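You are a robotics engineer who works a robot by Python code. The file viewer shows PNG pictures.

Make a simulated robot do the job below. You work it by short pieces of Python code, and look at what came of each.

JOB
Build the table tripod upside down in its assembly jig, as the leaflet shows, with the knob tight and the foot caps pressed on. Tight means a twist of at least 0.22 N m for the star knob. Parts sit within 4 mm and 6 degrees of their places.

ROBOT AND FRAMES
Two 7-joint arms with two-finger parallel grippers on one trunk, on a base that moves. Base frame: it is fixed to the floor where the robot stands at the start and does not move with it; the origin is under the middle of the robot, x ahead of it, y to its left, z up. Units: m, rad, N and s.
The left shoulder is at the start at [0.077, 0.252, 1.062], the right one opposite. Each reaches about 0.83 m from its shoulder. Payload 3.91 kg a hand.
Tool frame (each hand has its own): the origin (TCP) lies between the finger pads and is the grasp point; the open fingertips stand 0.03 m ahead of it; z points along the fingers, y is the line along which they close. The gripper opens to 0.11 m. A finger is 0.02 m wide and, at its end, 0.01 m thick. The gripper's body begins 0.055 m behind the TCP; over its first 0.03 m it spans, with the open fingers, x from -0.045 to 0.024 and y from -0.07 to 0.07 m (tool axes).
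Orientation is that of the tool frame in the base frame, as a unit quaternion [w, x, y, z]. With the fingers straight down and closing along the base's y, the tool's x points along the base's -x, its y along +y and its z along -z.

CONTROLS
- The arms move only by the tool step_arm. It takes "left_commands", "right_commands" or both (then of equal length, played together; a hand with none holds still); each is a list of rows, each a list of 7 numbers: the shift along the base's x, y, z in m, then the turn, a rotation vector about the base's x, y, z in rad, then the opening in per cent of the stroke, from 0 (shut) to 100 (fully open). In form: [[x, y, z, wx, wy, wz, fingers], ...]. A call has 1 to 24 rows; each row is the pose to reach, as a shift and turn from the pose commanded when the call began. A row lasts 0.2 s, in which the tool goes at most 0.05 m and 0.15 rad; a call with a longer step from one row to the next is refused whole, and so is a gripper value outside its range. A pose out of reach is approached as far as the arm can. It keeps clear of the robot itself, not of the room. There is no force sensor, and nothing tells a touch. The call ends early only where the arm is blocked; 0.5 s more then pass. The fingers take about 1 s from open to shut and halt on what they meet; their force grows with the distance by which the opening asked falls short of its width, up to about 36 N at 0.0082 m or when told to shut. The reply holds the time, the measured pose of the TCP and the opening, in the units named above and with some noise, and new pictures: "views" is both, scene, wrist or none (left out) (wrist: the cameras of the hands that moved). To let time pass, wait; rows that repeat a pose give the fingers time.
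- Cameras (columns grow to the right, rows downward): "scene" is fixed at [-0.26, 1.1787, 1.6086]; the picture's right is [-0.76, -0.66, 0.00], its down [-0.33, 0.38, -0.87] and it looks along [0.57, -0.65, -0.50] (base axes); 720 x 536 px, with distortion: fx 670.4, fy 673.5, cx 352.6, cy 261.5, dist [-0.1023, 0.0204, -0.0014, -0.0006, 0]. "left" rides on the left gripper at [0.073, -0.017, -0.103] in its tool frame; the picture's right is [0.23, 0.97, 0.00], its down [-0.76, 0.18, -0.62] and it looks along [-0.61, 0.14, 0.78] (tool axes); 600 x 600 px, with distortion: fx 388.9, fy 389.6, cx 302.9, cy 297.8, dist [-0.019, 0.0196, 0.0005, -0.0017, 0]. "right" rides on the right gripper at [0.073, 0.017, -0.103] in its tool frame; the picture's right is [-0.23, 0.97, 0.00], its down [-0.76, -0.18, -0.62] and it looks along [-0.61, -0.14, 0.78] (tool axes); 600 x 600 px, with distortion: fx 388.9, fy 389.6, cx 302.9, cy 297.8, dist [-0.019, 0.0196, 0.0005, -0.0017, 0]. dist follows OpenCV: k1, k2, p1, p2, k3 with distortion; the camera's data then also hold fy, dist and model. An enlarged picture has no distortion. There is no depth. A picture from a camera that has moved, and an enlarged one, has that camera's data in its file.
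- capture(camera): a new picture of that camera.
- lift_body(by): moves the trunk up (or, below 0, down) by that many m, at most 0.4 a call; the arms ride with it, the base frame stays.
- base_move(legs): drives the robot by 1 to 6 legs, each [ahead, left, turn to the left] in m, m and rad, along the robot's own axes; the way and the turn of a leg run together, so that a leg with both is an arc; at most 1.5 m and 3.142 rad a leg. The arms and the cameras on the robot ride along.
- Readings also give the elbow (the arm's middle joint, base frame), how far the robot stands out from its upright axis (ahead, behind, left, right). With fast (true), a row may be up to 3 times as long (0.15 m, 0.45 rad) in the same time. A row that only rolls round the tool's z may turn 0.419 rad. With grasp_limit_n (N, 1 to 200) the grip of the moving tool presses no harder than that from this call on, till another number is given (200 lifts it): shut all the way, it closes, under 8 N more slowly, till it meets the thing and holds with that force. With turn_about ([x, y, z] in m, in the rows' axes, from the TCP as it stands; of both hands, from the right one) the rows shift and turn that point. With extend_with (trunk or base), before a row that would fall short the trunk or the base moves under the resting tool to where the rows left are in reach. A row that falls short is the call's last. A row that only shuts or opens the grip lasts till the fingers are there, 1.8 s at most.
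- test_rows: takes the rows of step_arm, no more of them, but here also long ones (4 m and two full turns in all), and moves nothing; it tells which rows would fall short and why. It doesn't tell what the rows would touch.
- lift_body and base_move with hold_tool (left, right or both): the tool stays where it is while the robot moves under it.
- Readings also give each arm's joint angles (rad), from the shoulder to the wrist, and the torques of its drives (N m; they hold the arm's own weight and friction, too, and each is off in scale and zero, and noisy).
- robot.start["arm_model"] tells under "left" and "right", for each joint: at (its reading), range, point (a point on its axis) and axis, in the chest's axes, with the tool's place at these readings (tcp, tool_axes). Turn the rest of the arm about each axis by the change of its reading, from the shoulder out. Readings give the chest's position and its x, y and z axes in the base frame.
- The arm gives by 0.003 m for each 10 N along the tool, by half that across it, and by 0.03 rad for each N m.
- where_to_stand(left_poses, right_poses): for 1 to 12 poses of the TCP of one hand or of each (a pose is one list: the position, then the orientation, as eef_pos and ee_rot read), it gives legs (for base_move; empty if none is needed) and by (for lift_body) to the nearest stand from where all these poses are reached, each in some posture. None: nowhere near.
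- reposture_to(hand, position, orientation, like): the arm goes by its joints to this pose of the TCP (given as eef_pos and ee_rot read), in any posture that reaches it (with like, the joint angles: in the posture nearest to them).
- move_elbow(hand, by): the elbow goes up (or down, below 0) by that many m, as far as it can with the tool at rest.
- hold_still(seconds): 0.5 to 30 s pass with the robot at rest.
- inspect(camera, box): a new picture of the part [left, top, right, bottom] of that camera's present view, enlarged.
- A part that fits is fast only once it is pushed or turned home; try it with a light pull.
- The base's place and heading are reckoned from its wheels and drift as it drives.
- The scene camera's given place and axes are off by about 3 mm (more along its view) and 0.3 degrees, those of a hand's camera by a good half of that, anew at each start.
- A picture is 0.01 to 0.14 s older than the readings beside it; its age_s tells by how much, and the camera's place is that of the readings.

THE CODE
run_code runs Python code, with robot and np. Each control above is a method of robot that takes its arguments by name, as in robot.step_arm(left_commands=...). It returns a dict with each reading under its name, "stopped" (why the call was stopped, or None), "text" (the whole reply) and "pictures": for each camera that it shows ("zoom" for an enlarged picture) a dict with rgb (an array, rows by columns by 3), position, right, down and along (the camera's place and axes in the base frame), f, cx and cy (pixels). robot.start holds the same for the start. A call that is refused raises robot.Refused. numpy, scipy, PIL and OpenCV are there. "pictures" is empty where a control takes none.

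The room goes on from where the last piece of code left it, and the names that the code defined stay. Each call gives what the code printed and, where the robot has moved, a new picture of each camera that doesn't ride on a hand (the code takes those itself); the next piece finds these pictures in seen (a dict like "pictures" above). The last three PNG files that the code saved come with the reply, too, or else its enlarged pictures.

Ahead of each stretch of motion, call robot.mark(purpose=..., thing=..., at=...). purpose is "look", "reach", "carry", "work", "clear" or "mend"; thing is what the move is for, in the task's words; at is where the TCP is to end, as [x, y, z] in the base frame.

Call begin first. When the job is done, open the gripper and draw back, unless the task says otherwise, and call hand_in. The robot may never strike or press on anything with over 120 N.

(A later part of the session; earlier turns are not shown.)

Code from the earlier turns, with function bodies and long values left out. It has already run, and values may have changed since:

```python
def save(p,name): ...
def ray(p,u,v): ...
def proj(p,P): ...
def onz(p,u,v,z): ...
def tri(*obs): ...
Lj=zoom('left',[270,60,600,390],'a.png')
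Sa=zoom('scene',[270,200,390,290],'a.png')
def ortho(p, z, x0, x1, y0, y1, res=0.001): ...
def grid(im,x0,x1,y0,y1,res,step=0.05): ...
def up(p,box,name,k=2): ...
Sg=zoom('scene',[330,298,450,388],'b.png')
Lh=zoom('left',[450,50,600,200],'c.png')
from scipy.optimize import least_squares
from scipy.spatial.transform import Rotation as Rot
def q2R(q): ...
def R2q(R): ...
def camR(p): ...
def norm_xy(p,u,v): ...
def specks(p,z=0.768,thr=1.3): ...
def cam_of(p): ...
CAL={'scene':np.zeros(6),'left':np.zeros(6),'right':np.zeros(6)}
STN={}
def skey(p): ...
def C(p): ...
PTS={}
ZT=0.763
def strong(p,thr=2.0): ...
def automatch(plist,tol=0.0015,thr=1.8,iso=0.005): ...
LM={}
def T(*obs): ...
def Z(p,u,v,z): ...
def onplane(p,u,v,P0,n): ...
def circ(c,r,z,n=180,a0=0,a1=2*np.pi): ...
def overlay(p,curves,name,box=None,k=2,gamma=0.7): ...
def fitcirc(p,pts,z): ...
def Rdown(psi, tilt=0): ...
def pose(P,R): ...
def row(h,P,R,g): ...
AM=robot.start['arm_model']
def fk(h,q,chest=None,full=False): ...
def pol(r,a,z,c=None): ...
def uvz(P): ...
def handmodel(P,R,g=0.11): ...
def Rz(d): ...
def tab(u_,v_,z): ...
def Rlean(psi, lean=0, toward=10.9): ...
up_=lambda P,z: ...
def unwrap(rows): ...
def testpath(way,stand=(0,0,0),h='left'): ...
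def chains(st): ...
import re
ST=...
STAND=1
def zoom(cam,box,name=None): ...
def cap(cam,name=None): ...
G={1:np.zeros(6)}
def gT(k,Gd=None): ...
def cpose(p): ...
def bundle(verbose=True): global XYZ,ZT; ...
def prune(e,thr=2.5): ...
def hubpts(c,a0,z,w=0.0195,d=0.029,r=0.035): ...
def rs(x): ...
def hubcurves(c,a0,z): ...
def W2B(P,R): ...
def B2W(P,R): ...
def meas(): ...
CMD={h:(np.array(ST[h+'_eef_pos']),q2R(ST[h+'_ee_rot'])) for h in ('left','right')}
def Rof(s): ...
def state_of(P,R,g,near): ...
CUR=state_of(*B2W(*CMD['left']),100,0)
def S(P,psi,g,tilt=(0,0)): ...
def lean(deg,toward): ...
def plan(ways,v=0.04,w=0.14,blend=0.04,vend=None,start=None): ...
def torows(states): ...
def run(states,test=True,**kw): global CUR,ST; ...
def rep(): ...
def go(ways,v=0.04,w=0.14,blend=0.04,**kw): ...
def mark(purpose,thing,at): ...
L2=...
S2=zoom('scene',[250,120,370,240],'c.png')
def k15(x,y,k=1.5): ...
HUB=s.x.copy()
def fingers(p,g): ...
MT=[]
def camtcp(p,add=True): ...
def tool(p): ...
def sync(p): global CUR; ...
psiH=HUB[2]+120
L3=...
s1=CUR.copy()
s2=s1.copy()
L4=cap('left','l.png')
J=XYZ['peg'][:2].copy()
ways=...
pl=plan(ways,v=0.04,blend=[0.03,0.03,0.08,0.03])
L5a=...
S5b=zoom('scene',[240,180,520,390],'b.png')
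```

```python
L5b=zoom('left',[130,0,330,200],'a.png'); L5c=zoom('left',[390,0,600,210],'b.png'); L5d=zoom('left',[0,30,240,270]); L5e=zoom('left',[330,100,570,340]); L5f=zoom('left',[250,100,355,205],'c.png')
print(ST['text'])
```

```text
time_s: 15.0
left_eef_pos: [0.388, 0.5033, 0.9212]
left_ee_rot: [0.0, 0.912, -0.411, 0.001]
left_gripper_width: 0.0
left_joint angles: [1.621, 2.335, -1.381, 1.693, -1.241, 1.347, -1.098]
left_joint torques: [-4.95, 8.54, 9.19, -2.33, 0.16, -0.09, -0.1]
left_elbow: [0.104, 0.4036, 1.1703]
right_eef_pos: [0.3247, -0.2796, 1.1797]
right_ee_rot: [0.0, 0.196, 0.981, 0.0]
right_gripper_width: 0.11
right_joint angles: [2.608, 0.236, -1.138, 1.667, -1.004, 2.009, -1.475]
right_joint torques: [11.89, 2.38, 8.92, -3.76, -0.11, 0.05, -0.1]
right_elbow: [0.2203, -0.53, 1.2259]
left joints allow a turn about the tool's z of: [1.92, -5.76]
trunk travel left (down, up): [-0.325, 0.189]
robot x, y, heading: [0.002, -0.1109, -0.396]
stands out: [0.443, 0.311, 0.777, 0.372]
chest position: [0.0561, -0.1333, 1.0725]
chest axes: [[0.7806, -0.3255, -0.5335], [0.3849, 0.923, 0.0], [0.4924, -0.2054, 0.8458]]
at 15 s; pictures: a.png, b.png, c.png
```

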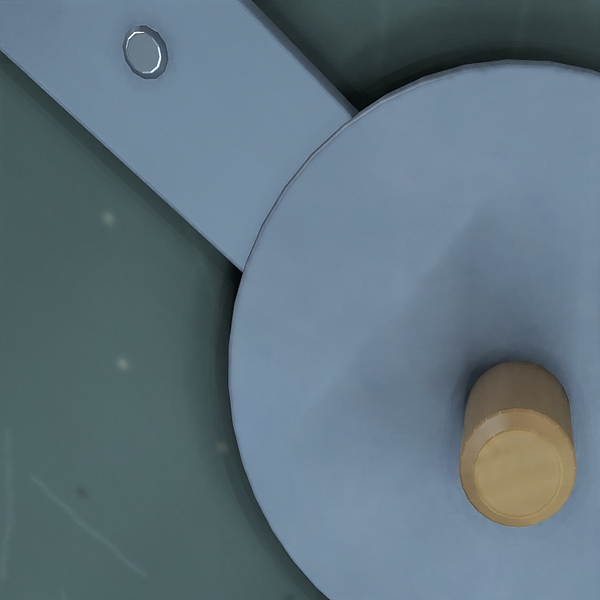

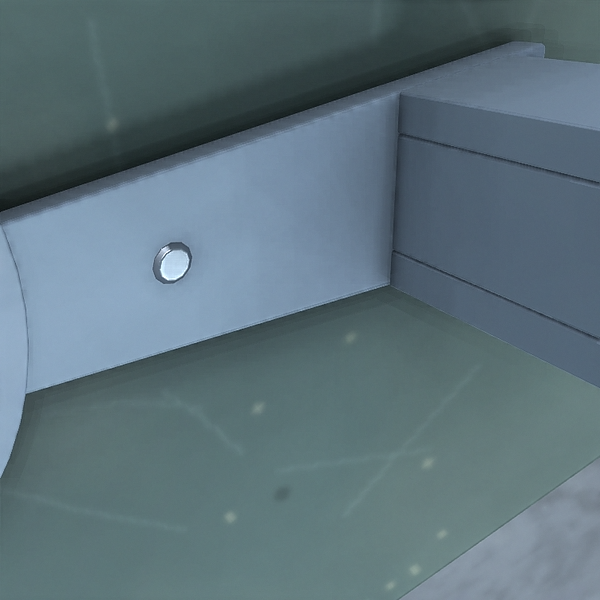

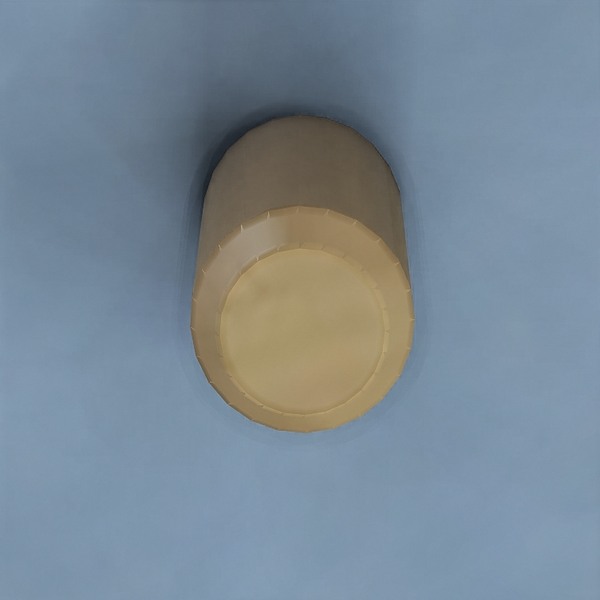

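```python
def bundle(verbose=True):
    global ZT,XYZ
    names=[n for n in PTS if len({skey(o[0]) for o in PTS[n]})>=2]
    keys=sorted({skey(o[0]) for n in names for o in PTS[n] if o[0]['cam']!='scene'})
    pics={}; obs=[]
    for i,n in enumerate(names):
        for p,u,v in PTS[n]:
            pics[skey(p)]=p; obs.append((i,skey(p),*norm_xy(p,u,v)))
    kl=list(pics); I=np.array([o[0] for o in obs]); Kx=np.array([kl.index(o[1]) for o in obs]); XY=np.array([o[2:] for o in obs])
    sg=np.array([0.0002 if o[1][0]=='scene' else 0.0007 for o in obs])
    tb=np.array([n.startswith('t') for n in names])
    X0=np.array([onz(C(PTS[n][0][0]),*PTS[n][0][1:],ZT) if n.startswith('t') else tri(*[(C(p),u,v) for p,u,v in PTS[n]])[0] for n in names])
    R0=np.array([camR(pics[k]) for k in kl]); O0=np.array([pics[k]['position'] for k in kl]); gk=list(G); ns=len(keys); nc=19+6*ns+6*len(gk)
    def un(x):
        return dict(zip(('scene','left','right'),x[:18].reshape(3,6))),x[18],dict(zip(keys,x[19:19+6*ns].reshape(-1,6))),dict(zip(gk,x[19+6*ns:nc].reshape(-1,6))),x[nc:].reshape(-1,3)
    def raw(x):
        cal,zt,stn,Gd,X=un(x)
        D=np.array([cal[k[0]]+stn.get(k,np.zeros(6)) for k in kl]); O=O0+np.einsum('nij,nj->ni',R0,D[:,:3]); R=R0@Rot.from_rotvec(D[:,3:]).as_matrix()
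        GG=np.array([Gd.get(pics[k].get('stand',0),np.zeros(6)) for k in kl]); Rg=Rot.from_rotvec(GG[:,3:]).as_matrix()
        O=np.einsum('nij,nj->ni',Rg,O)+GG[:,:3]; R=Rg@R
        c=np.einsum('nji,nj->ni',R[Kx],X[I]-O[Kx])
        e=(c[:,:2]/c[:,2:]-XY)/sg[:,None]
        pr=[cal['scene']/np.array([.003,.003,.005,.004,.004,.004])]+[cal[h]/np.array([.0015,.0015,.0025,.0025,.0025,.0025]) for h in ('left','right')]
        pr+=[stn[k]/np.array([.0008]*3+[.0012]*3) for k in keys]+[Gd[k]/np.array([.01,.01,.0003,.0003,.0003,.02]) for k in gk]
        return e,np.concatenate([(X[tb,2]-zt)/0.00005,*pr])
    x=np.concatenate([CAL['scene'],CAL['left'],CAL['right'],[ZT],*[STN.get(k,np.zeros(6)) for k in keys],*[G[k] for k in gk],X0.ravel()])
    f=lambda x:(lambda a:np.concatenate([a[0].ravel(),a[1]]))(raw(x))
    for it in range(7):
        r0=f(x); Jm=np.zeros((len(r0),len(x)))
        for j in range(nc):
            y=x.copy(); y[j]+=1e-6; Jm[:,j]=(f(y)-r0)/1e-6
        for a in range(3):
            y=x.copy(); y[nc+a::3]+=1e-6; d=(f(y)-r0)/1e-6
            rows=np.arange(2*len(obs)); Jm[rows,nc+3*np.repeat(I,2)+a]=d[rows]
            ti=np.nonzero(tb)[0]; Jm[2*len(obs)+np.arange(len(ti)),nc+3*ti+a]=d[2*len(obs):2*len(obs)+len(ti)]
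        e=np.linalg.norm(r0[:2*len(obs)].reshape(-1,2),axis=1); w=np.ones(len(r0))
        if it>0: w[:2*len(obs)]=np.repeat(1/np.sqrt(1+e**2/4),2)
        A=Jm*w[:,None]; Hs=A.T@A; x=x-np.linalg.solve(Hs,A.T@(r0*w))
    cal,ZT,stn,Gd,X=un(x); CAL.update(cal); STN.update(stn); G.update(Gd); XYZ=dict(zip(names,X)); LM.clear()
    e=np.linalg.norm(raw(x)[0],axis=1)
    if verbose:
        sd=np.sqrt(np.diag(np.linalg.inv(Hs)))
        print('n',len(names),'med',np.median(e).round(2),'ZT',round(ZT,4),'+-',round(sd[18],4),'G',G)
        print('left',CAL['left'],sd[6:12])
        print('bad',[(names[o[0]],o[1][0],round(float(x),1)) for o,x in zip(obs,e) if x>3][:12])
    return {n:max(e[I==i]) for i,n in enumerate(names)}
def nobs(p): return sum(any(skey(o[0])==skey(p) for o in PTS[n]) for n in XYZ)
PTS['rivF'].append((L5b,143,51)); PTS['rivR'].append((L5c,175,265)); PTS['peg'].append((L5f,301,330))
PTS['rivL']=[(Lh,203,370),(Lj,419,149)]
PTS['forkRb1']=[(L5c,399,134),(Sg,335,447)]; PTS['forkRb2']=[(L5c,392,251),(Sg,370,481)]
bundle(); automatch([L5b,L5c,L5d,L5e],tol=0.001); prune(bundle(False)); bundle(); print(nobs(L5b),STN[skey(L5b)])
print({k:XYZ[k] for k in XYZ if k[0] in 'rpf'})
J=XYZ['peg'][:2].copy()
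print('peg r',fitcirc(L5f,[(192,310),(205,365),(250,413),(305,432),(365,413),(405,360),(413,318),(395,262),(330,210),(270,211),(215,248)],XYZ['peg'][2]-0.003),fitcirc(L5f,[(220,330),(245,395),(305,414),(365,385),(385,330),(360,270),(300,249),(245,270)],XYZ['peg'][2]))
print('platform',fitcirc(L5a,[(96,70),(110,165),(150,230),(207,278),(360,288),(430,245),(480,170),(495,90)],ZT+0.012))
ways=[S([0.42,0.47,1.0],138,20),S([0.58,0.31,1.04],162,70),S([0.735,0.195,1.02],188,90)]
mark('mend','hub',[0.735,0.195,1.02])
if go(ways,blend=[0.04,0.08]):
    L6=cap('left','l.png'); camtcp(L6); S6=zoom('scene',[260,200,380,290],'a.png')
```

```text
n 145 med 0.25 ZT 0.7607 +- 0.0016 G {1: array([ 0.0006,  0.0006, -0.0001,  0.    ,  0.    , -0.0079])}
left [-0.0005 -0.0001  0.0009 -0.0003 -0.0025 -0.0008] [0.0005 0.0009 0.0012 0.001  0.0011 0.0012]
bad [('m_l3a', 'left', 3.6), ('m_l3b', 'right', 3.0)]
n 172 med 0.27 ZT 0.7605 +- 0.0016 G {1: array([ 0.0008,  0.0005, -0.0001,  0.0001, -0.    , -0.0078])}
left [-0.0004 -0.0001  0.0008 -0.0002 -0.0029 -0.0011] [0.0005 0.0009 0.0012 0.0009 0.001  0.0011]
bad [('m_l3a', 'left', 3.7), ('m_l3b', 'right', 3.0)]
44 [-0.0001 -0.0001 -0.0002  0.0001 -0.0008 -0.001 ]
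{'rivF': array([0.4815, 0.5176, 0.7728]), 'rivR': array([0.3636, 0.4156, 0.7732]), 'peg': array([0.393 , 0.5006, 0.8078]), 'forkF1': array([0.5262, 0.5167, 0.8866]), 'forkF2': array([0.5217, 0.5356, 0.8872]), 'forkFb1': array([0.5258, 0.5155, 0.7725]), 'forkFb2': array([0.5215, 0.5365, 0.7722]), 'forkRb1': array([0.3593, 0.3715, 0.7719]), 'forkRb2': array([0.3398, 0.3786, 0.7726])}
peg r (array([0.3928, 0.5007, 0.0108]), array([ 0.0001, -0.0002, -0.0003,  0.0002,  0.0002, -0.    , -0.    ,
       -0.0003,  0.    ,  0.0001,  0.0002])) (array([0.3928, 0.5008, 0.0081]), array([-0.0001,  0.0002, -0.0001, -0.0001,  0.    ,  0.0001, -0.0001,
        0.    ]))
platform (array([0.3932, 0.5003, 0.0595]), array([ 0.0003, -0.0001, -0.0006,  0.0003,  0.0001,  0.0001, -0.    ,
       -0.0001]))
t 18.7 meas [  0.7342   0.1953   1.0202 188.043   -0.133    0.3345   0.0993] err mm [-0.8  0.3  0.2] deg [ 0.04 -0.13  0.33] 
 q [-0.175, 2.356, 0.312, 0.972, -0.785, 1.471, 0.321] tau [15.42, 9.71, 5.62, -4.7, 0.06, -0.21, -0.13] elbow [0.43, 0.2333, 1.224] chest z 1.0714
at 19 s; pictures: scene, l.png, a.png
```

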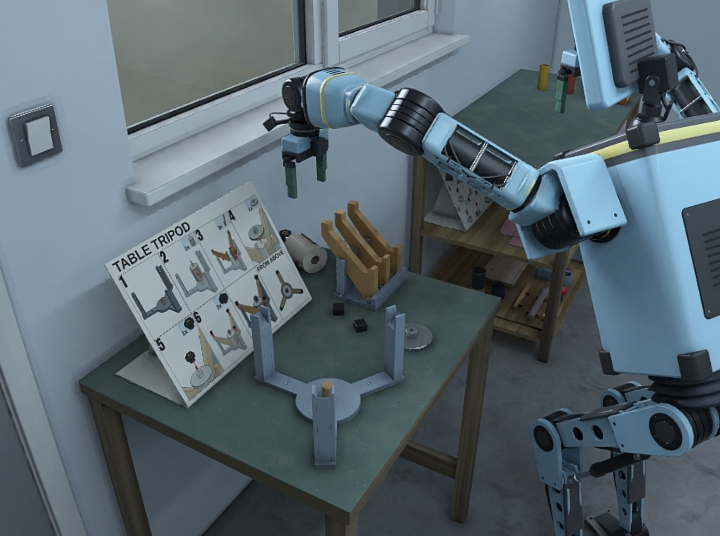

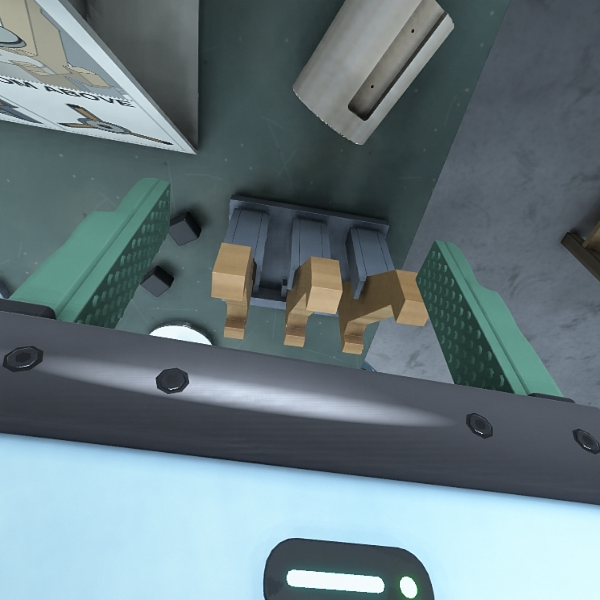

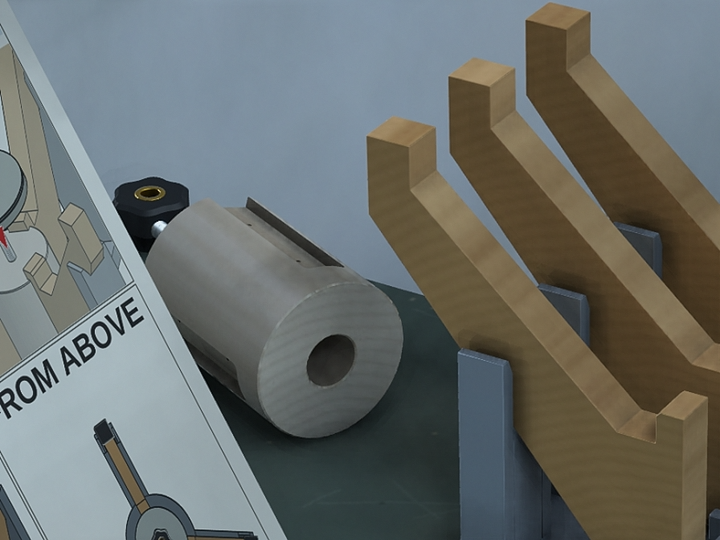

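```python
L6a=zoom('left',[280,0,470,190],'a.png'); L6b=zoom('left',[130,170,440,400]); L6c=zoom('left',[190,0,400,210])
automatch([L6a,L6b,L6c],tol=0.0015); prune(bundle(False)); bundle(); print(nobs(L6a))
up(S6,[100,160,420,450],'b.png',3)
print('hole centre',Z(S6,331,360,ZT+0.035),'knob',Z(S6,150,193,ZT+0.025),Z(S6,150,193,ZT+0.03))
```

```text
n 176 med 0.27 ZT 0.7606 +- 0.0016 G {1: array([ 0.0008,  0.0006, -0.    ,  0.0001, -0.    , -0.0078])}
left [-0.0003  0.      0.0008 -0.0003 -0.0027 -0.0012] [0.0005 0.0009 0.0012 0.0009 0.001  0.0011]
bad [('m_l3a', 'left', 3.7), ('m_l3b', 'right', 3.0)]
6
hole centre [0.7371 0.1754 0.7956] knob [0.9127 0.1084 0.7856] [0.9056 0.1149 0.7906]
at 19 s; pictures: a.png, b.png
```

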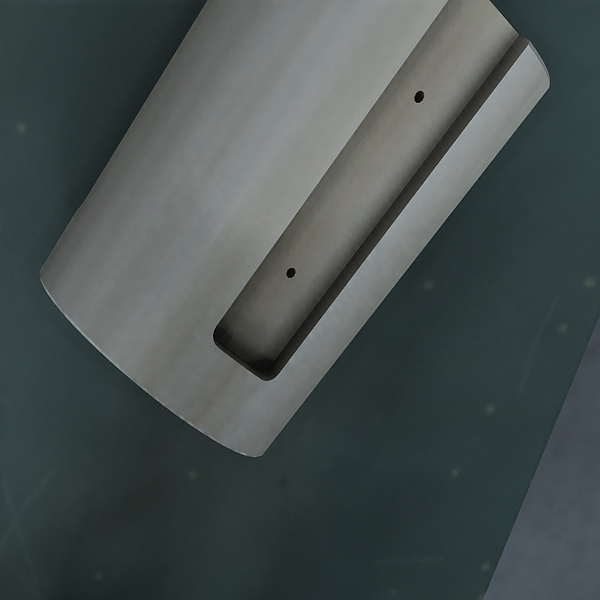

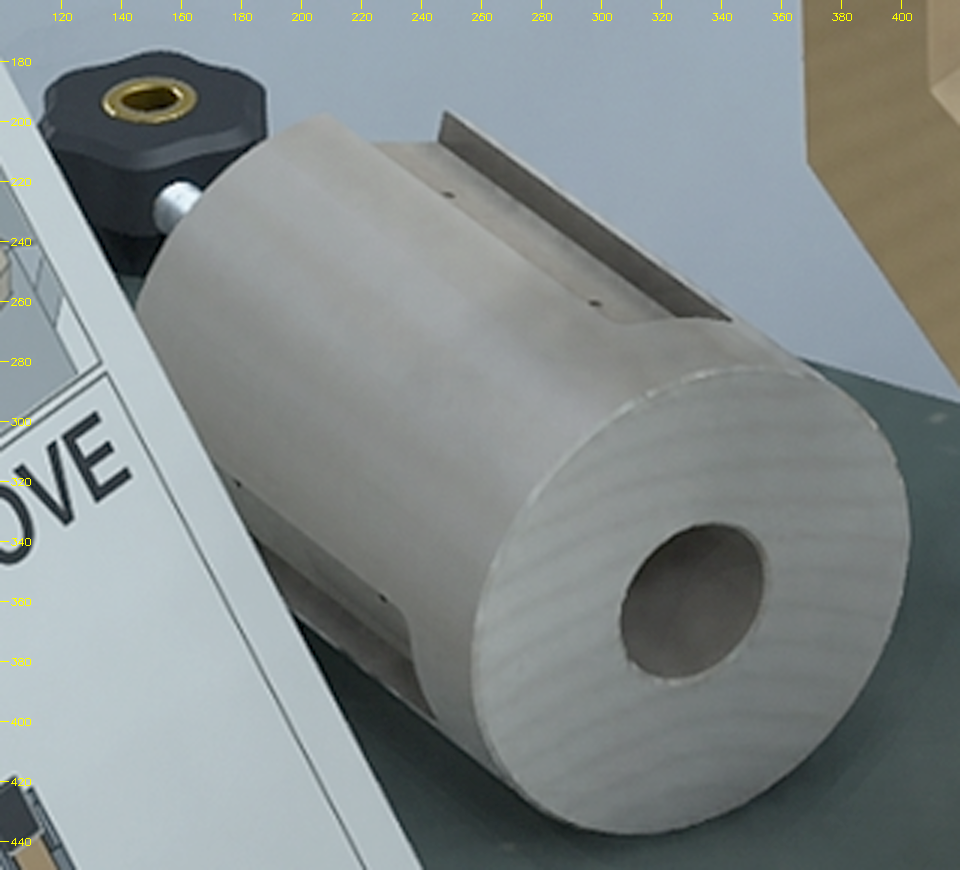

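```python
HH=HUB[3]-ZT
def hubmodel():
    hp=hubpts([0,0],0,HH,*HUB[4:]); cs=[circ([0,0],0.035,HH),circ([0,0],0.035,0),circ([0,0],0.012,0),circ([0,0],0.004,HH+0.046),np.array([[0,0,HH],[0,0,HH+0.046]])]
    for k in range(3):
        top=np.array([hp[k,-1,'o'],hp[k,-1,'i'],hp[k,1,'i'],hp[k,1,'o']]); cs.append(top)
        dz=np.array([0,0,HH-0.015]); cs.append(np.array([top[0],top[0]-dz,top[3]-dz,top[3]]))
    return cs
def dot(k,i): return np.array([0.0285*np.cos(np.radians(120*k)),0.0285*np.sin(np.radians(120*k)),(0.0368,0.0763)[i]])
def xf(cs,P,R): return [c@R.T+P for c in cs]
def lyingR(az,roll): # hub z along azimuth az; slot 0 is up for roll 0
    zx=np.array([np.cos(np.radians(az)),np.sin(np.radians(az)),0]); x=np.array([0,0,1.]); return np.stack([x,np.cross(zx,x),zx],1)@Rz(roll)
obl=[(S6,np.zeros(3),331,360),(S6,dot(0,1),249,224.5),(S6,dot(0,0),297.5,260.5),(L6a,dot(0,1),419,97),(L6a,dot(0,0),291,273),(S6,dot(2,1),179,321),(S6,dot(2,0),227,359)]
def rs2(x):
    R=lyingR(x[3],x[4]); return np.concatenate([proj(C(p),R@m+x[:3])[0]-[a,b] for p,m,a,b in obl])
s=least_squares(rs2,[0.737,0.175,0.7956,-20,10],x_scale=[.001,.001,.001,1,1]); print(s.x,np.round(s.fun,1)); LY=s.x
RL=lyingR(LY[3],LY[4]); PL=LY[:3]
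overlay(S6,xf(hubmodel(),PL,RL),'a.png',[100,160,420,450],3); overlay(L6a,xf(hubmodel(),PL,RL),'b.png',k=1.3)
print('mid',PL+RL[:,2]*0.047,'top',PL+RL[:,2]*HH,'stud tip',PL+RL[:,2]*(HH+0.046),uvz(PL+RL[:,2]*(HH+0.046)))
for dz in (0.02,0.025,0.03,0.035,0.04): print(dz,uvz(Z(S6,150,193,ZT+dz)),uvz(Z(Sa,79,249,ZT+dz)))
print('hole dia',np.linalg.norm(onplane(S6,307,367,PL,RL[:,2])-onplane(S6,354.5,353,PL,RL[:,2])),np.linalg.norm(onplane(S6,336,334,PL,RL[:,2])-onplane(S6,324,386,PL,RL[:,2])))
```

```text
[  0.7363   0.1758   0.7955 -14.2014  15.4339] [ 0.7  1.3 -1.  -0.6  0.2  0.6  1.2 -0.7 -1.2  0.8 -0.2 -0.8  0.3 -0. ]
mid [0.7819 0.1643 0.7955] top [0.8278 0.1527 0.7955] stud tip [0.8724 0.1414 0.7955] [ 0.8834 -0.0261  0.7955]
0.02 [ 0.9225 -0.0739  0.7806] [ 0.8963 -0.0284  0.7806]
0.025 [ 0.9167 -0.0661  0.7856] [ 0.8906 -0.0209  0.7856]
0.03 [ 0.911  -0.0584  0.7906] [ 0.885  -0.0135  0.7906]
0.035 [ 0.9052 -0.0507  0.7956] [ 0.8794 -0.006   0.7956]
0.04 [ 0.8994 -0.0429  0.8006] [0.8738 0.0014 0.8006]
hole dia 0.022647193562110497 0.023097613224878237
at 19 s; pictures: a.png, b.png
```

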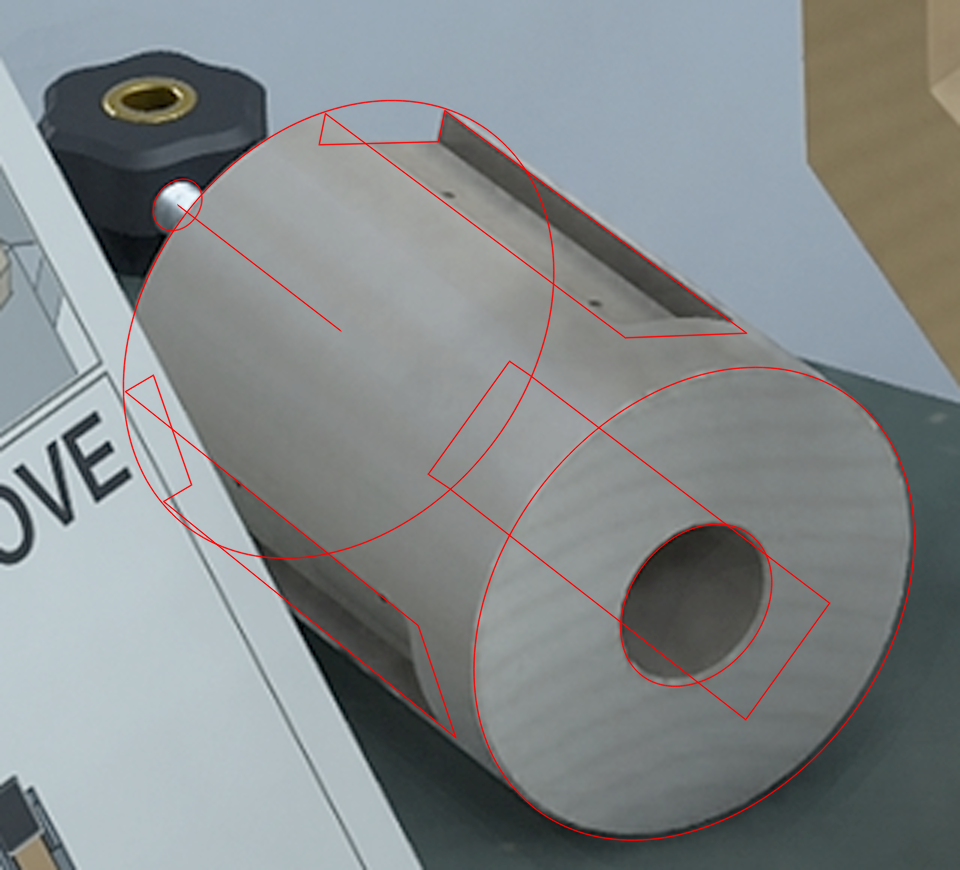

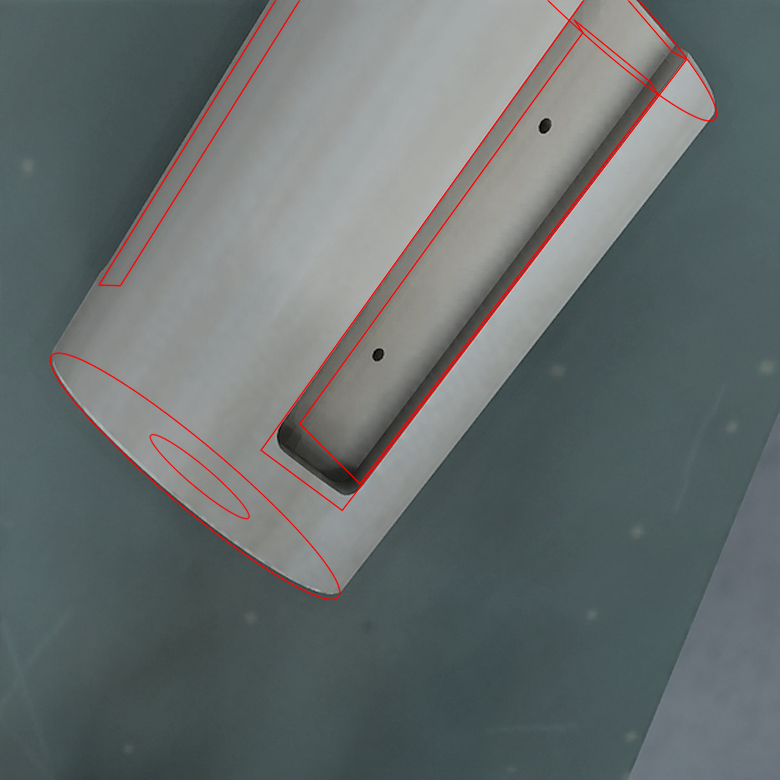

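```python
def chest():
    t,Rg=gT(STAND); return (Rg@np.array(ST['chest position'])+t,Rg@np.array(ST['chest axes']).T)
def armcurves(q,ch,prof):
    P,R,pts,ax=fk('left',q,ch,full=True); cs=[pts[1:],]
    a=-ax[4]; e1=ax[5]; e2=np.cross(a,e1); t=np.linspace(0,2*np.pi,40)
    for d,r in prof: cs.append(pts[5]-a*d+r*(np.outer(np.cos(t),e1)+np.outer(np.sin(t),e2)))
    cs.append(pts[5]+0.04*(np.outer(np.cos(t),a)+np.outer(np.sin(t),e2))+0.04*e1); cs.append(pts[5]+0.04*(np.outer(np.cos(t),a)+np.outer(np.sin(t),e2))-0.04*e1)
    return cs
S6b=zoom('scene',[255,40,455,190])
prof=[(0.07,0.06),(0.11,0.06),(0.2,0.04)]
overlay(S6b,armcurves(ST['left_joint angles'],chest(),prof),'a.png',k=1.5)
overlay(S5b,armcurves([1.621,2.335,-1.381,1.693,-1.241,1.347,-1.098],chest(),prof),'b.png',k=1.5)
overlay(S2,armcurves([-0.278,2.403,0.223,0.974,-0.668,1.326,0.087],chest(),prof),'c.png',k=1.5)
```

```text
at 19 s; pictures: a.png, b.png, c.png
```

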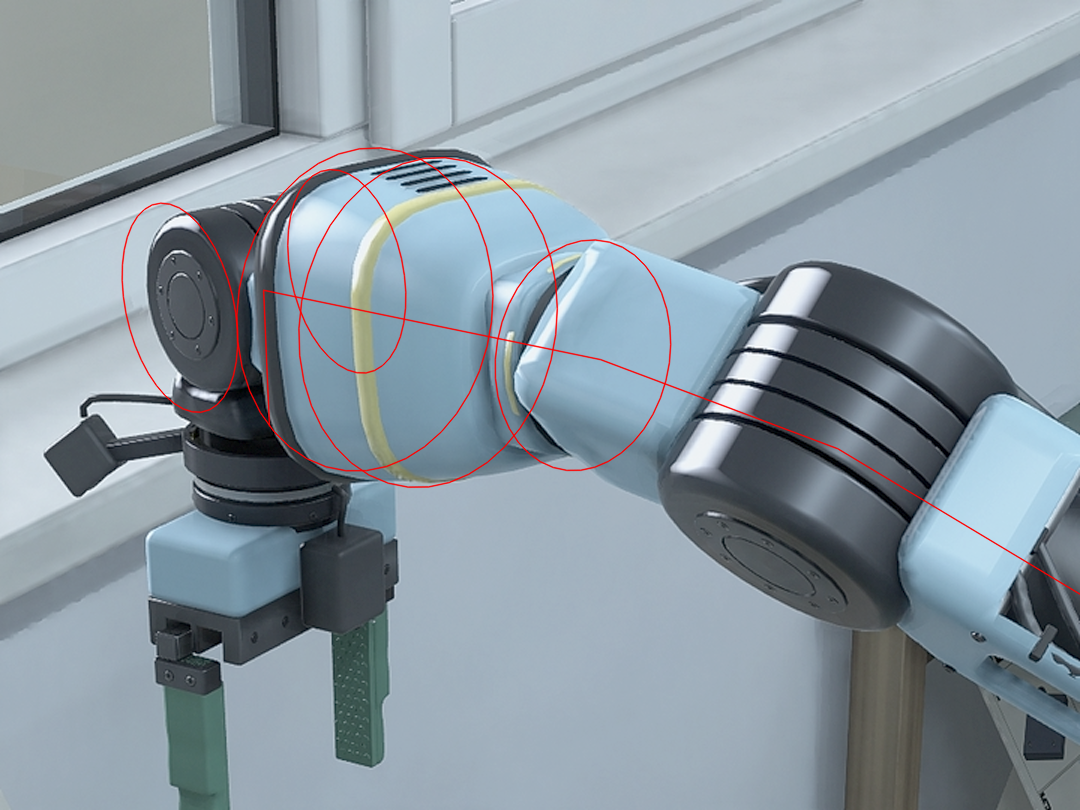

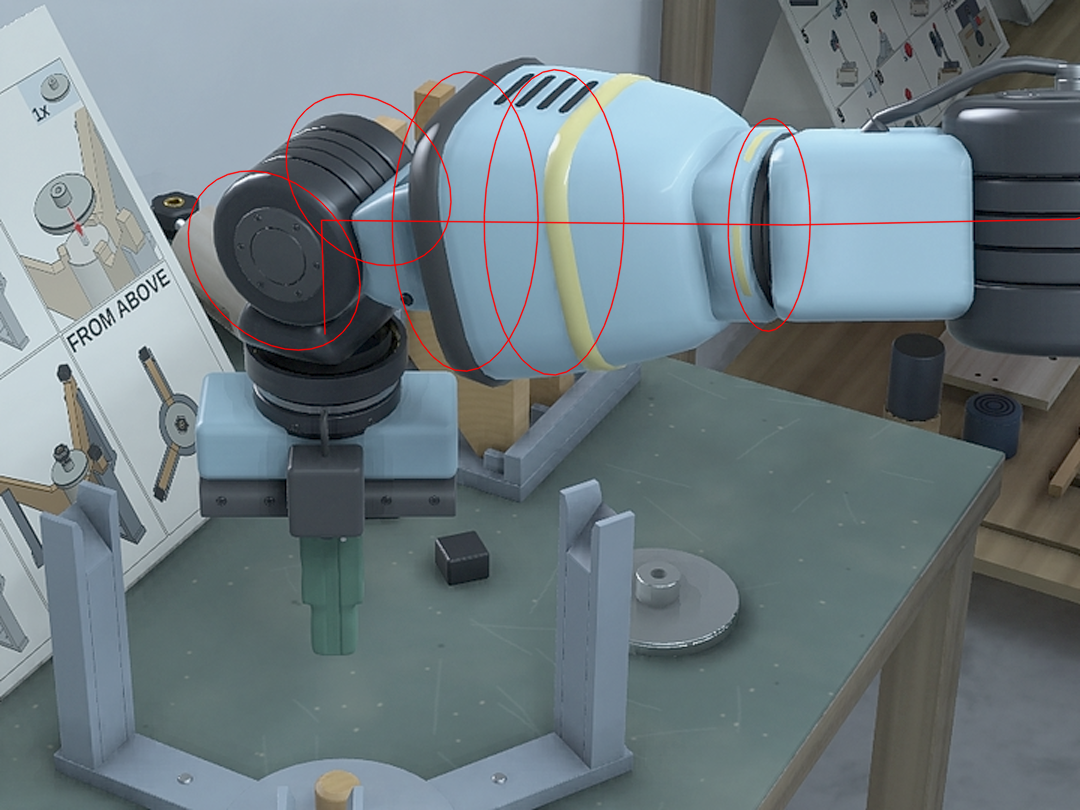

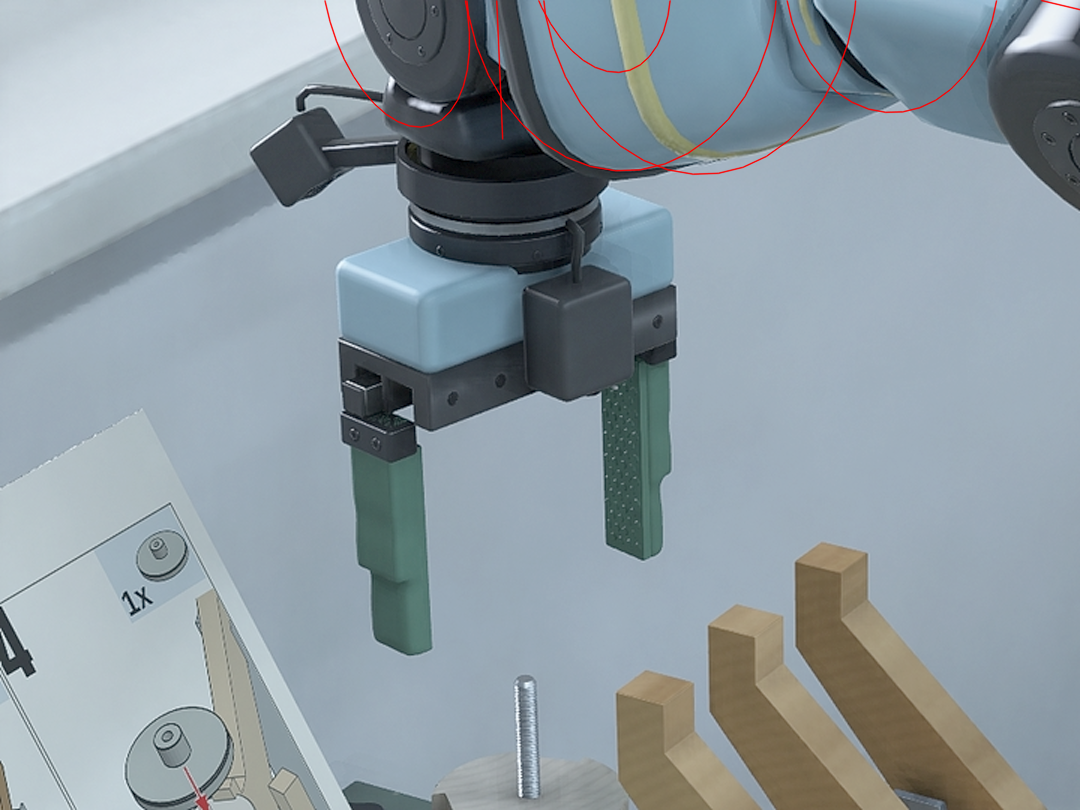

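```python
def state_of(P,R,g,near):
    zt=R[:,2]; ax=np.cross([0,0,-1],zt); n=np.linalg.norm(ax); tv=ax/n*np.arctan2(n,-zt[2]) if n>1e-9 else np.zeros(3)
    R2=Rot.from_rotvec(-tv).as_matrix()@R; psi=np.degrees(np.arctan2(-R2[1,0],-R2[0,0])); psi+=360*np.round((near-psi)/360)
    return np.array([*P,psi,*np.degrees(tv[:2]),g])
def test(ways,off=(0,0,0),**kw):
    pl=plan(ways,**kw); idx=np.unique(np.round(np.linspace(0,len(pl)-1,min(24,len(pl)))).astype(int)); st_=pl[idx].copy(); st_[:,:3]+=off
    t=robot.test_rows(left_commands=torows(st_))['text']
    m=re.search(r'row (\d+):',t)
    return re.sub(r'\(1 is at the shoulder\)|left hand would fall short|; with extend_with.*','',t)+(' @'+str(np.round(st_[int(m.group(1))-1],2)) if m else '')
az=LY[3]; GP=PL+RL[:,2]*0.05; print(GP)
for b in (0,10,20):
    print('grasp',b,test([S([*GP[:2],0.92],az+180,90,lean(-b,az)),S([*GP[:2],0.81],az+180,90,lean(-b,az))]))
for d in (11,-9,31,131,111):
  for b in (0,10):
    ways=[S([0.73,0.18,1.0],az+180,0),S([0.56,0.33,1.02],(az+d)/2+180,0,lean(35,(az+d)/2)),S([*J,0.97],d+180,0,lean(90-b,d)),S([*J,0.825],d+180,0,lean(90-b,d))]
    print(d,b,test(ways))
```

```text
[0.7848 0.1635 0.7955]
grasp 0 every row is in reach
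grasp 10 : row 4, 5, 6, 7 (row 4: joint 2 at its end ; short by 0.018 m and 0.035 rad; the last pose is in reach with the trunk moved by -0.05 m @[  0.78   0.16   0.9  166.15   2.41   9.54  90.  ]
grasp 20 : row 3, 4, 5, 6, 7, 8 (row 3: joint 2 at its end ; short by 0.005 m and 0.017 rad; no clear posture reaches the last pose from here; it does with the base 0.071 m ahead and 0.071 to the left; it does with the tool turned by [0.244, -0.436, -0.122] rad about the base axes @[  0.77   0.18   0.96 173.91   3.11  12.3   90.  ]
11 0 every row is in reach
11 10 every row is in reach
-9 0 every row is in reach
-9 10 every row is in reach
31 0 every row is in reach
31 10 every row is in reach
131 0 every row is in reach
131 10 every row is in reach
111 0 every row is in reach
111 10 every row is in reach
at 19 s; pictures: scene
```

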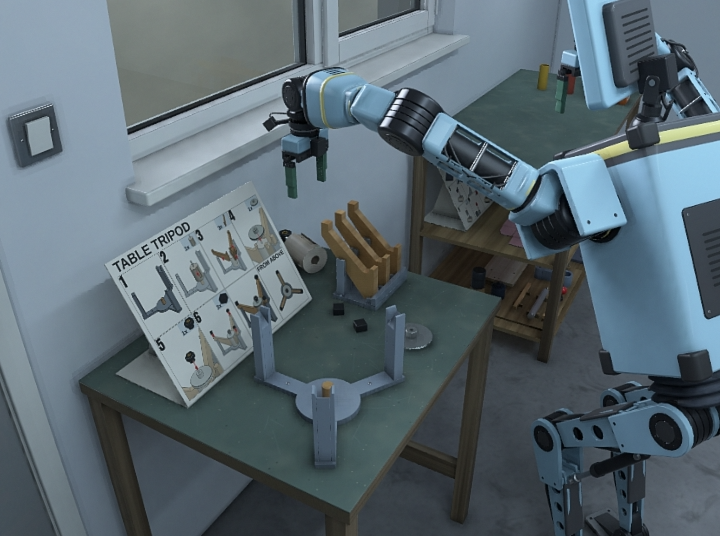

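```python
RNG=np.array(AM['left']['range'])
def ik(P,R,q0,ch=None):
    ch=ch or chest(); q=np.array(q0,float)
    for i in range(60):
        p,r,pts,ax=fk('left',q,ch,full=True); e=np.concatenate([P-p,0.2*Rot.from_matrix(R@r.T).as_rotvec()])
        if np.linalg.norm(e)<1e-5: break
        Jm=np.vstack([np.cross(ax,p-pts).T,0.2*ax.T]); dq=Jm.T@np.linalg.solve(Jm@Jm.T+1e-5*np.eye(6),e)
        q=np.clip(q+dq*min(1,0.2/np.abs(dq).max()),RNG[:,0],RNG[:,1])
    return q,np.linalg.norm(e)
def armclear(q,obst):
    P,R,pts,ax=fk('left',q,chest(),full=True); a=-ax[4]; best=9
    for d,r in [(0.06,0.064),(0.08,0.064),(0.11,0.06),(0.14,0.052),(0.18,0.045),(0.22,0.045),(0.26,0.05),(0.31,0.07)]:
        w=obst-(pts[5]-a*d); al=w@a; rad=np.linalg.norm(w-np.outer(al,a),axis=1)
        best=min(best,np.hypot(np.maximum(np.abs(al)-0.012,0),np.maximum(rad-r,0)).min())
    best=min(best,(np.linalg.norm(obst-pts[5],axis=1)-0.048).min())
    return best,pts[3]
feet=np.array([tab(uu,vv,0.94) for uu in (0.677,0.696) for vv in np.arange(-0.04,0.1,0.01)])
GP=PL+RL[:,2]*0.054
q=ST['left_joint angles']
for z in (0.96,0.9,0.85,0.803):
    q,e=ik(up_(GP,z),Rdown(az+180),q); print(z,q.round(2),e,armclear(q,feet))
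mark('mend','hub',up_(GP,0.803))
if go([S(up_(GP,0.95)+[-0.008,0.002,0],az+183,92),S(up_(GP,0.885),az+180,92)],v=0.035):
    L7=cap('left'); camtcp(L7); overlay(L7,xf(hubmodel(),PL,RL),'a.png',k=1.5); S7=zoom('scene',[255,130,435,290],'b.png')
    q=ST['left_joint angles']; q,e=ik(up_(GP,0.803),Rdown(az+180),q); print(q.round(2),e,armclear(q,feet))
```

```text
0.96 [-0.55  2.47  0.48  0.61 -0.72  1.48 -0.15] 6.688160865548284e-08 (np.float64(0.15581478270837468), array([0.4802, 0.1716, 1.1568]))
0.9 [-0.62  2.44  0.48  0.69 -0.72  1.35 -0.13] 1.0731637806240427e-06 (np.float64(0.10732305966182068), array([0.4839, 0.1786, 1.1364]))
0.85 [-0.71  2.44  0.5   0.69 -0.71  1.26 -0.13] 2.522891078421691e-07 (np.float64(0.06569802784955864), array([0.489 , 0.1777, 1.1125]))
0.803 [-0.82  2.45  0.52  0.65 -0.69  1.2  -0.15] 2.7864149603667715e-07 (np.float64(0.026555098412472986), array([0.4939, 0.1719, 1.0841]))
t 20.4 meas [  0.7897   0.1634   0.888  166.2259   0.0325   0.2255   0.101 ] err mm [1.  0.9 3. ] deg [0.43 0.03 0.23] 
 q [-0.648, 2.45, 0.473, 0.667, -0.7, 1.333, -0.136] tau [17.95, 4.5, 4.7, -5.59, 0.19, -0.18, -0.06] elbow [0.485, 0.1788, 1.1298] chest z 1.0714
[-0.82  2.45  0.5   0.65 -0.67  1.19 -0.16] 4.343232127220001e-06 (np.float64(0.026694657063448826), array([0.494 , 0.1709, 1.0845]))
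at 20 s; pictures: scene, a.png, b.png
```

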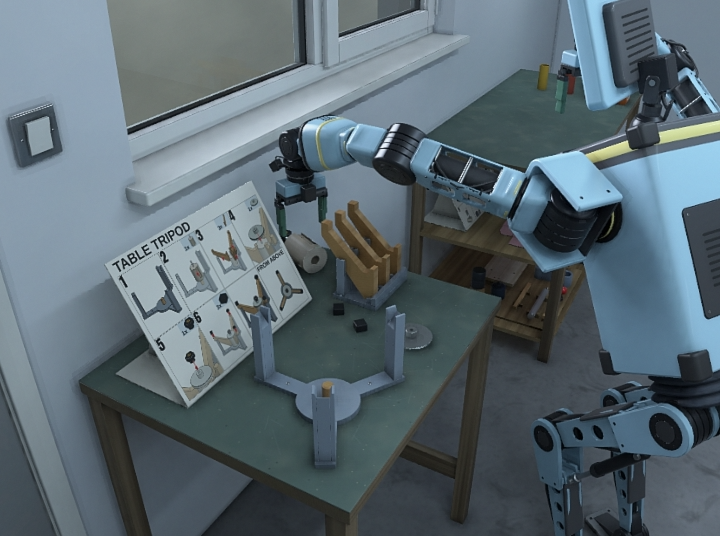

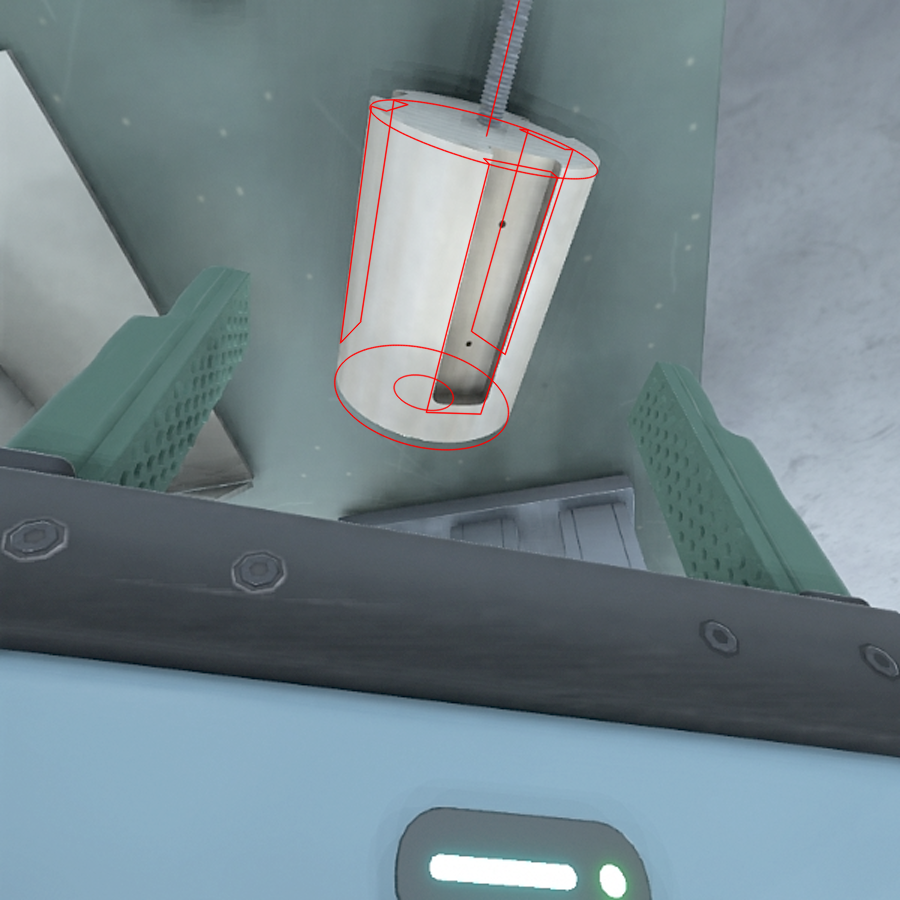

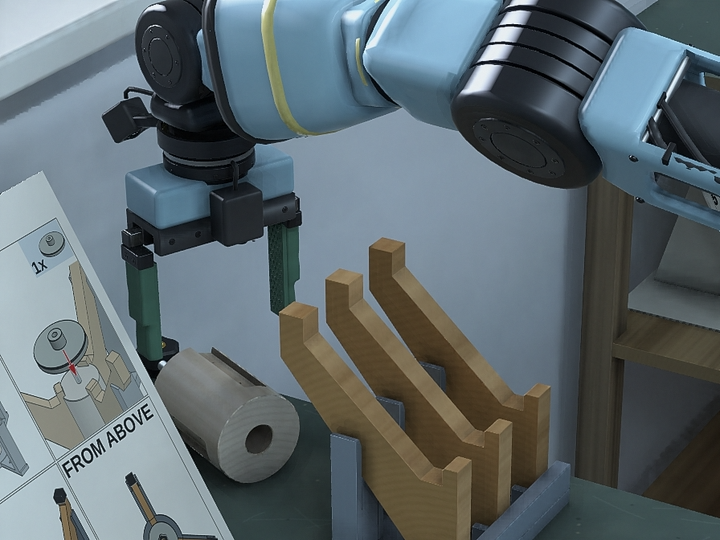

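```python
L7a=zoom('left',[30,0,260,230]); L7b=zoom('left',[290,30,520,330]); L7c=zoom('left',[210,40,480,310])
L3['stand']=1
PTS['m_dotA']=[(S6,249,224.5),(L6a,419,97),(L7,*k15(502,224))]; PTS['m_dotB']=[(S6,297.5,260.5),(L6a,291,273),(L7,*k15(468.5,343.5))]
bundle(False); automatch([L7a,L7b,L7c,L3,L2],tol=0.0015); prune(bundle(False)); bundle(); print(nobs(L7),nobs(L3),STN[skey(L7)])
def tool(p):
    mp=np.mean([m[0] for m in MT],0); mR=Rot.from_matrix([m[1] for m in MT]).mean().as_matrix()
    d=STN.get(skey(p),np.zeros(6)); R=camR(p); o=p['position']+R@d[:3]; R=R@Rot.from_rotvec(d[3:]).as_matrix()
    Rt=R@mR.T; return B2W(o-Rt@mp,Rt)
print(state_of(*tool(L7),0,166),'cmd',CUR,XYZ['m_dotA'],XYZ['m_dotB'],RL@dot(0,1)+PL,RL@dot(0,0)+PL)
print(np.mean([m[0] for m in MT],0),np.std([m[0] for m in MT],0))
overlay(L7c,xf(hubmodel(),PL,RL),'a.png',k=1.5); overlay(S7,handmodel(*tool(L7),0.101)[:2]+xf(hubmodel(),PL,RL)[:3],'b.png',[100,220,360,500],k=3)
```

```text
n 199 med 0.29 ZT 0.7602 +- 0.0015 G {1: array([ 0.001 ,  0.0006, -0.0001,  0.0001, -0.    , -0.0077])}
left [-0.0003  0.      0.001  -0.0003 -0.0025 -0.0016] [0.0005 0.0009 0.0011 0.0008 0.0009 0.001 ]
bad [('m_l3a', 'left', 3.7), ('m_l3b', 'right', 3.0)]
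17 16 [-0.0006  0.0011  0.0009 -0.0004 -0.0008  0.    ]
[  0.789    0.163    0.888  166.0942   0.053    0.3176   0.    ] cmd [  0.7886   0.1626   0.885  165.7986   0.       0.      92.    ] [0.8088 0.1497 0.8223] [0.771  0.1592 0.8226] [0.8084 0.1497 0.823 ] [0.7701 0.1594 0.823 ]
[ 0.0725 -0.0167 -0.1033] [0.0012 0.0008 0.0003]
at 20 s; pictures: a.png, b.png
```

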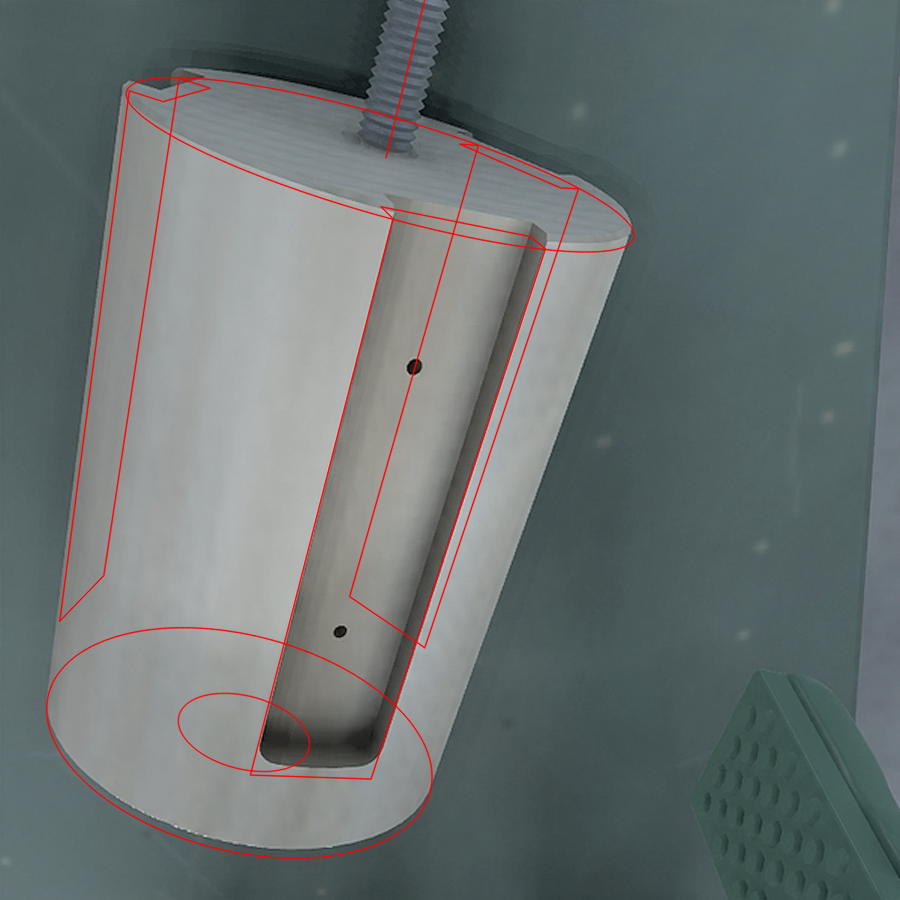

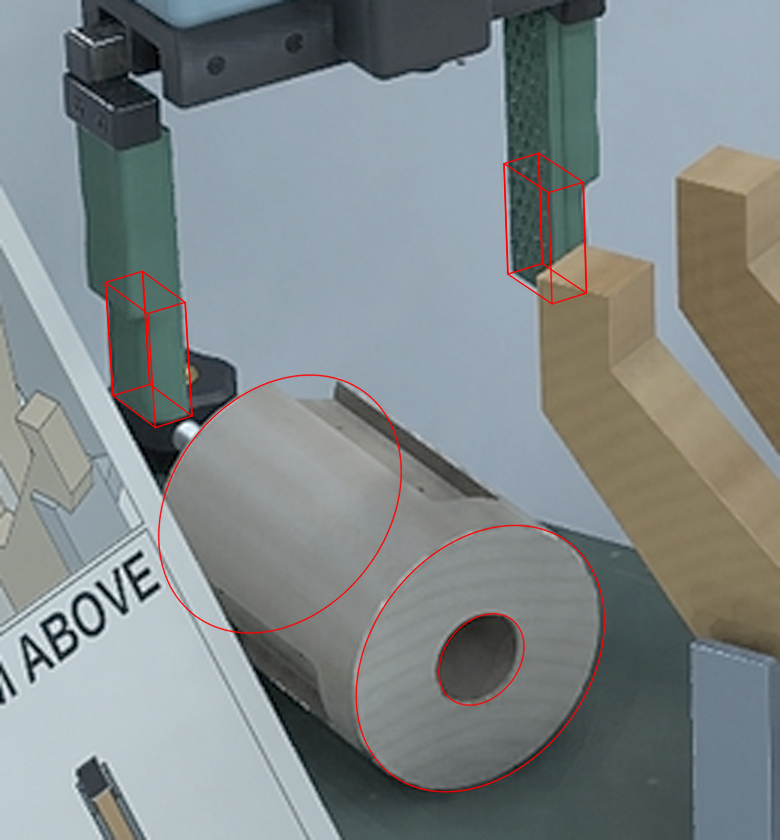

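```python
def sync(p):
    global CUR
    P,R=tool(p); CMD['left']=W2B(P,R); CUR=state_of(P,R,CUR[6],CUR[3])
sync(L7)
GP=PL+RL[:,2]*0.055
pl=plan([S(up_(GP,0.803),az+180,84)],v=0.03)
if run(pl):
    L8=cap('left'); camtcp(L8); overlay(L8,xf(hubmodel(),PL,RL),'a.png',k=1.5)
    s2=CUR.copy(); s2[6]=0
    run([s2],test=False)
    L9=cap('left','b.png'); camtcp(L9); S9=zoom('scene',[255,150,435,300],'c.png')
```

```text
t 22.1 meas [  0.7915   0.1621   0.8002 165.6637  -0.1389  -0.2143   0.0924] err mm [ 1.9 -0.2 -2.8] deg [-0.13 -0.14 -0.21] 
 q [-0.834, 2.461, 0.499, 0.625, -0.653, 1.19, -0.169] tau [19.2, 1.66, 3.75, -4.84, 0.06, -0.24, -0.08] elbow [0.4944, 0.1751, 1.0819] chest z 1.0714
t 23.2 meas [  0.7913   0.1621   0.8001 165.6637  -0.1389  -0.2143   0.0692] err mm [ 1.7 -0.2 -2.9] deg [-0.13 -0.14 -0.21] 
 q [-0.834, 2.461, 0.499, 0.627, -0.653, 1.19, -0.168] tau [19.17, 1.31, 3.72, -5.02, 0.03, -0.48, -0.1] elbow [0.4944, 0.1751, 1.0819] chest z 1.0714
at 23 s; pictures: scene, a.png, b.png, c.png
```

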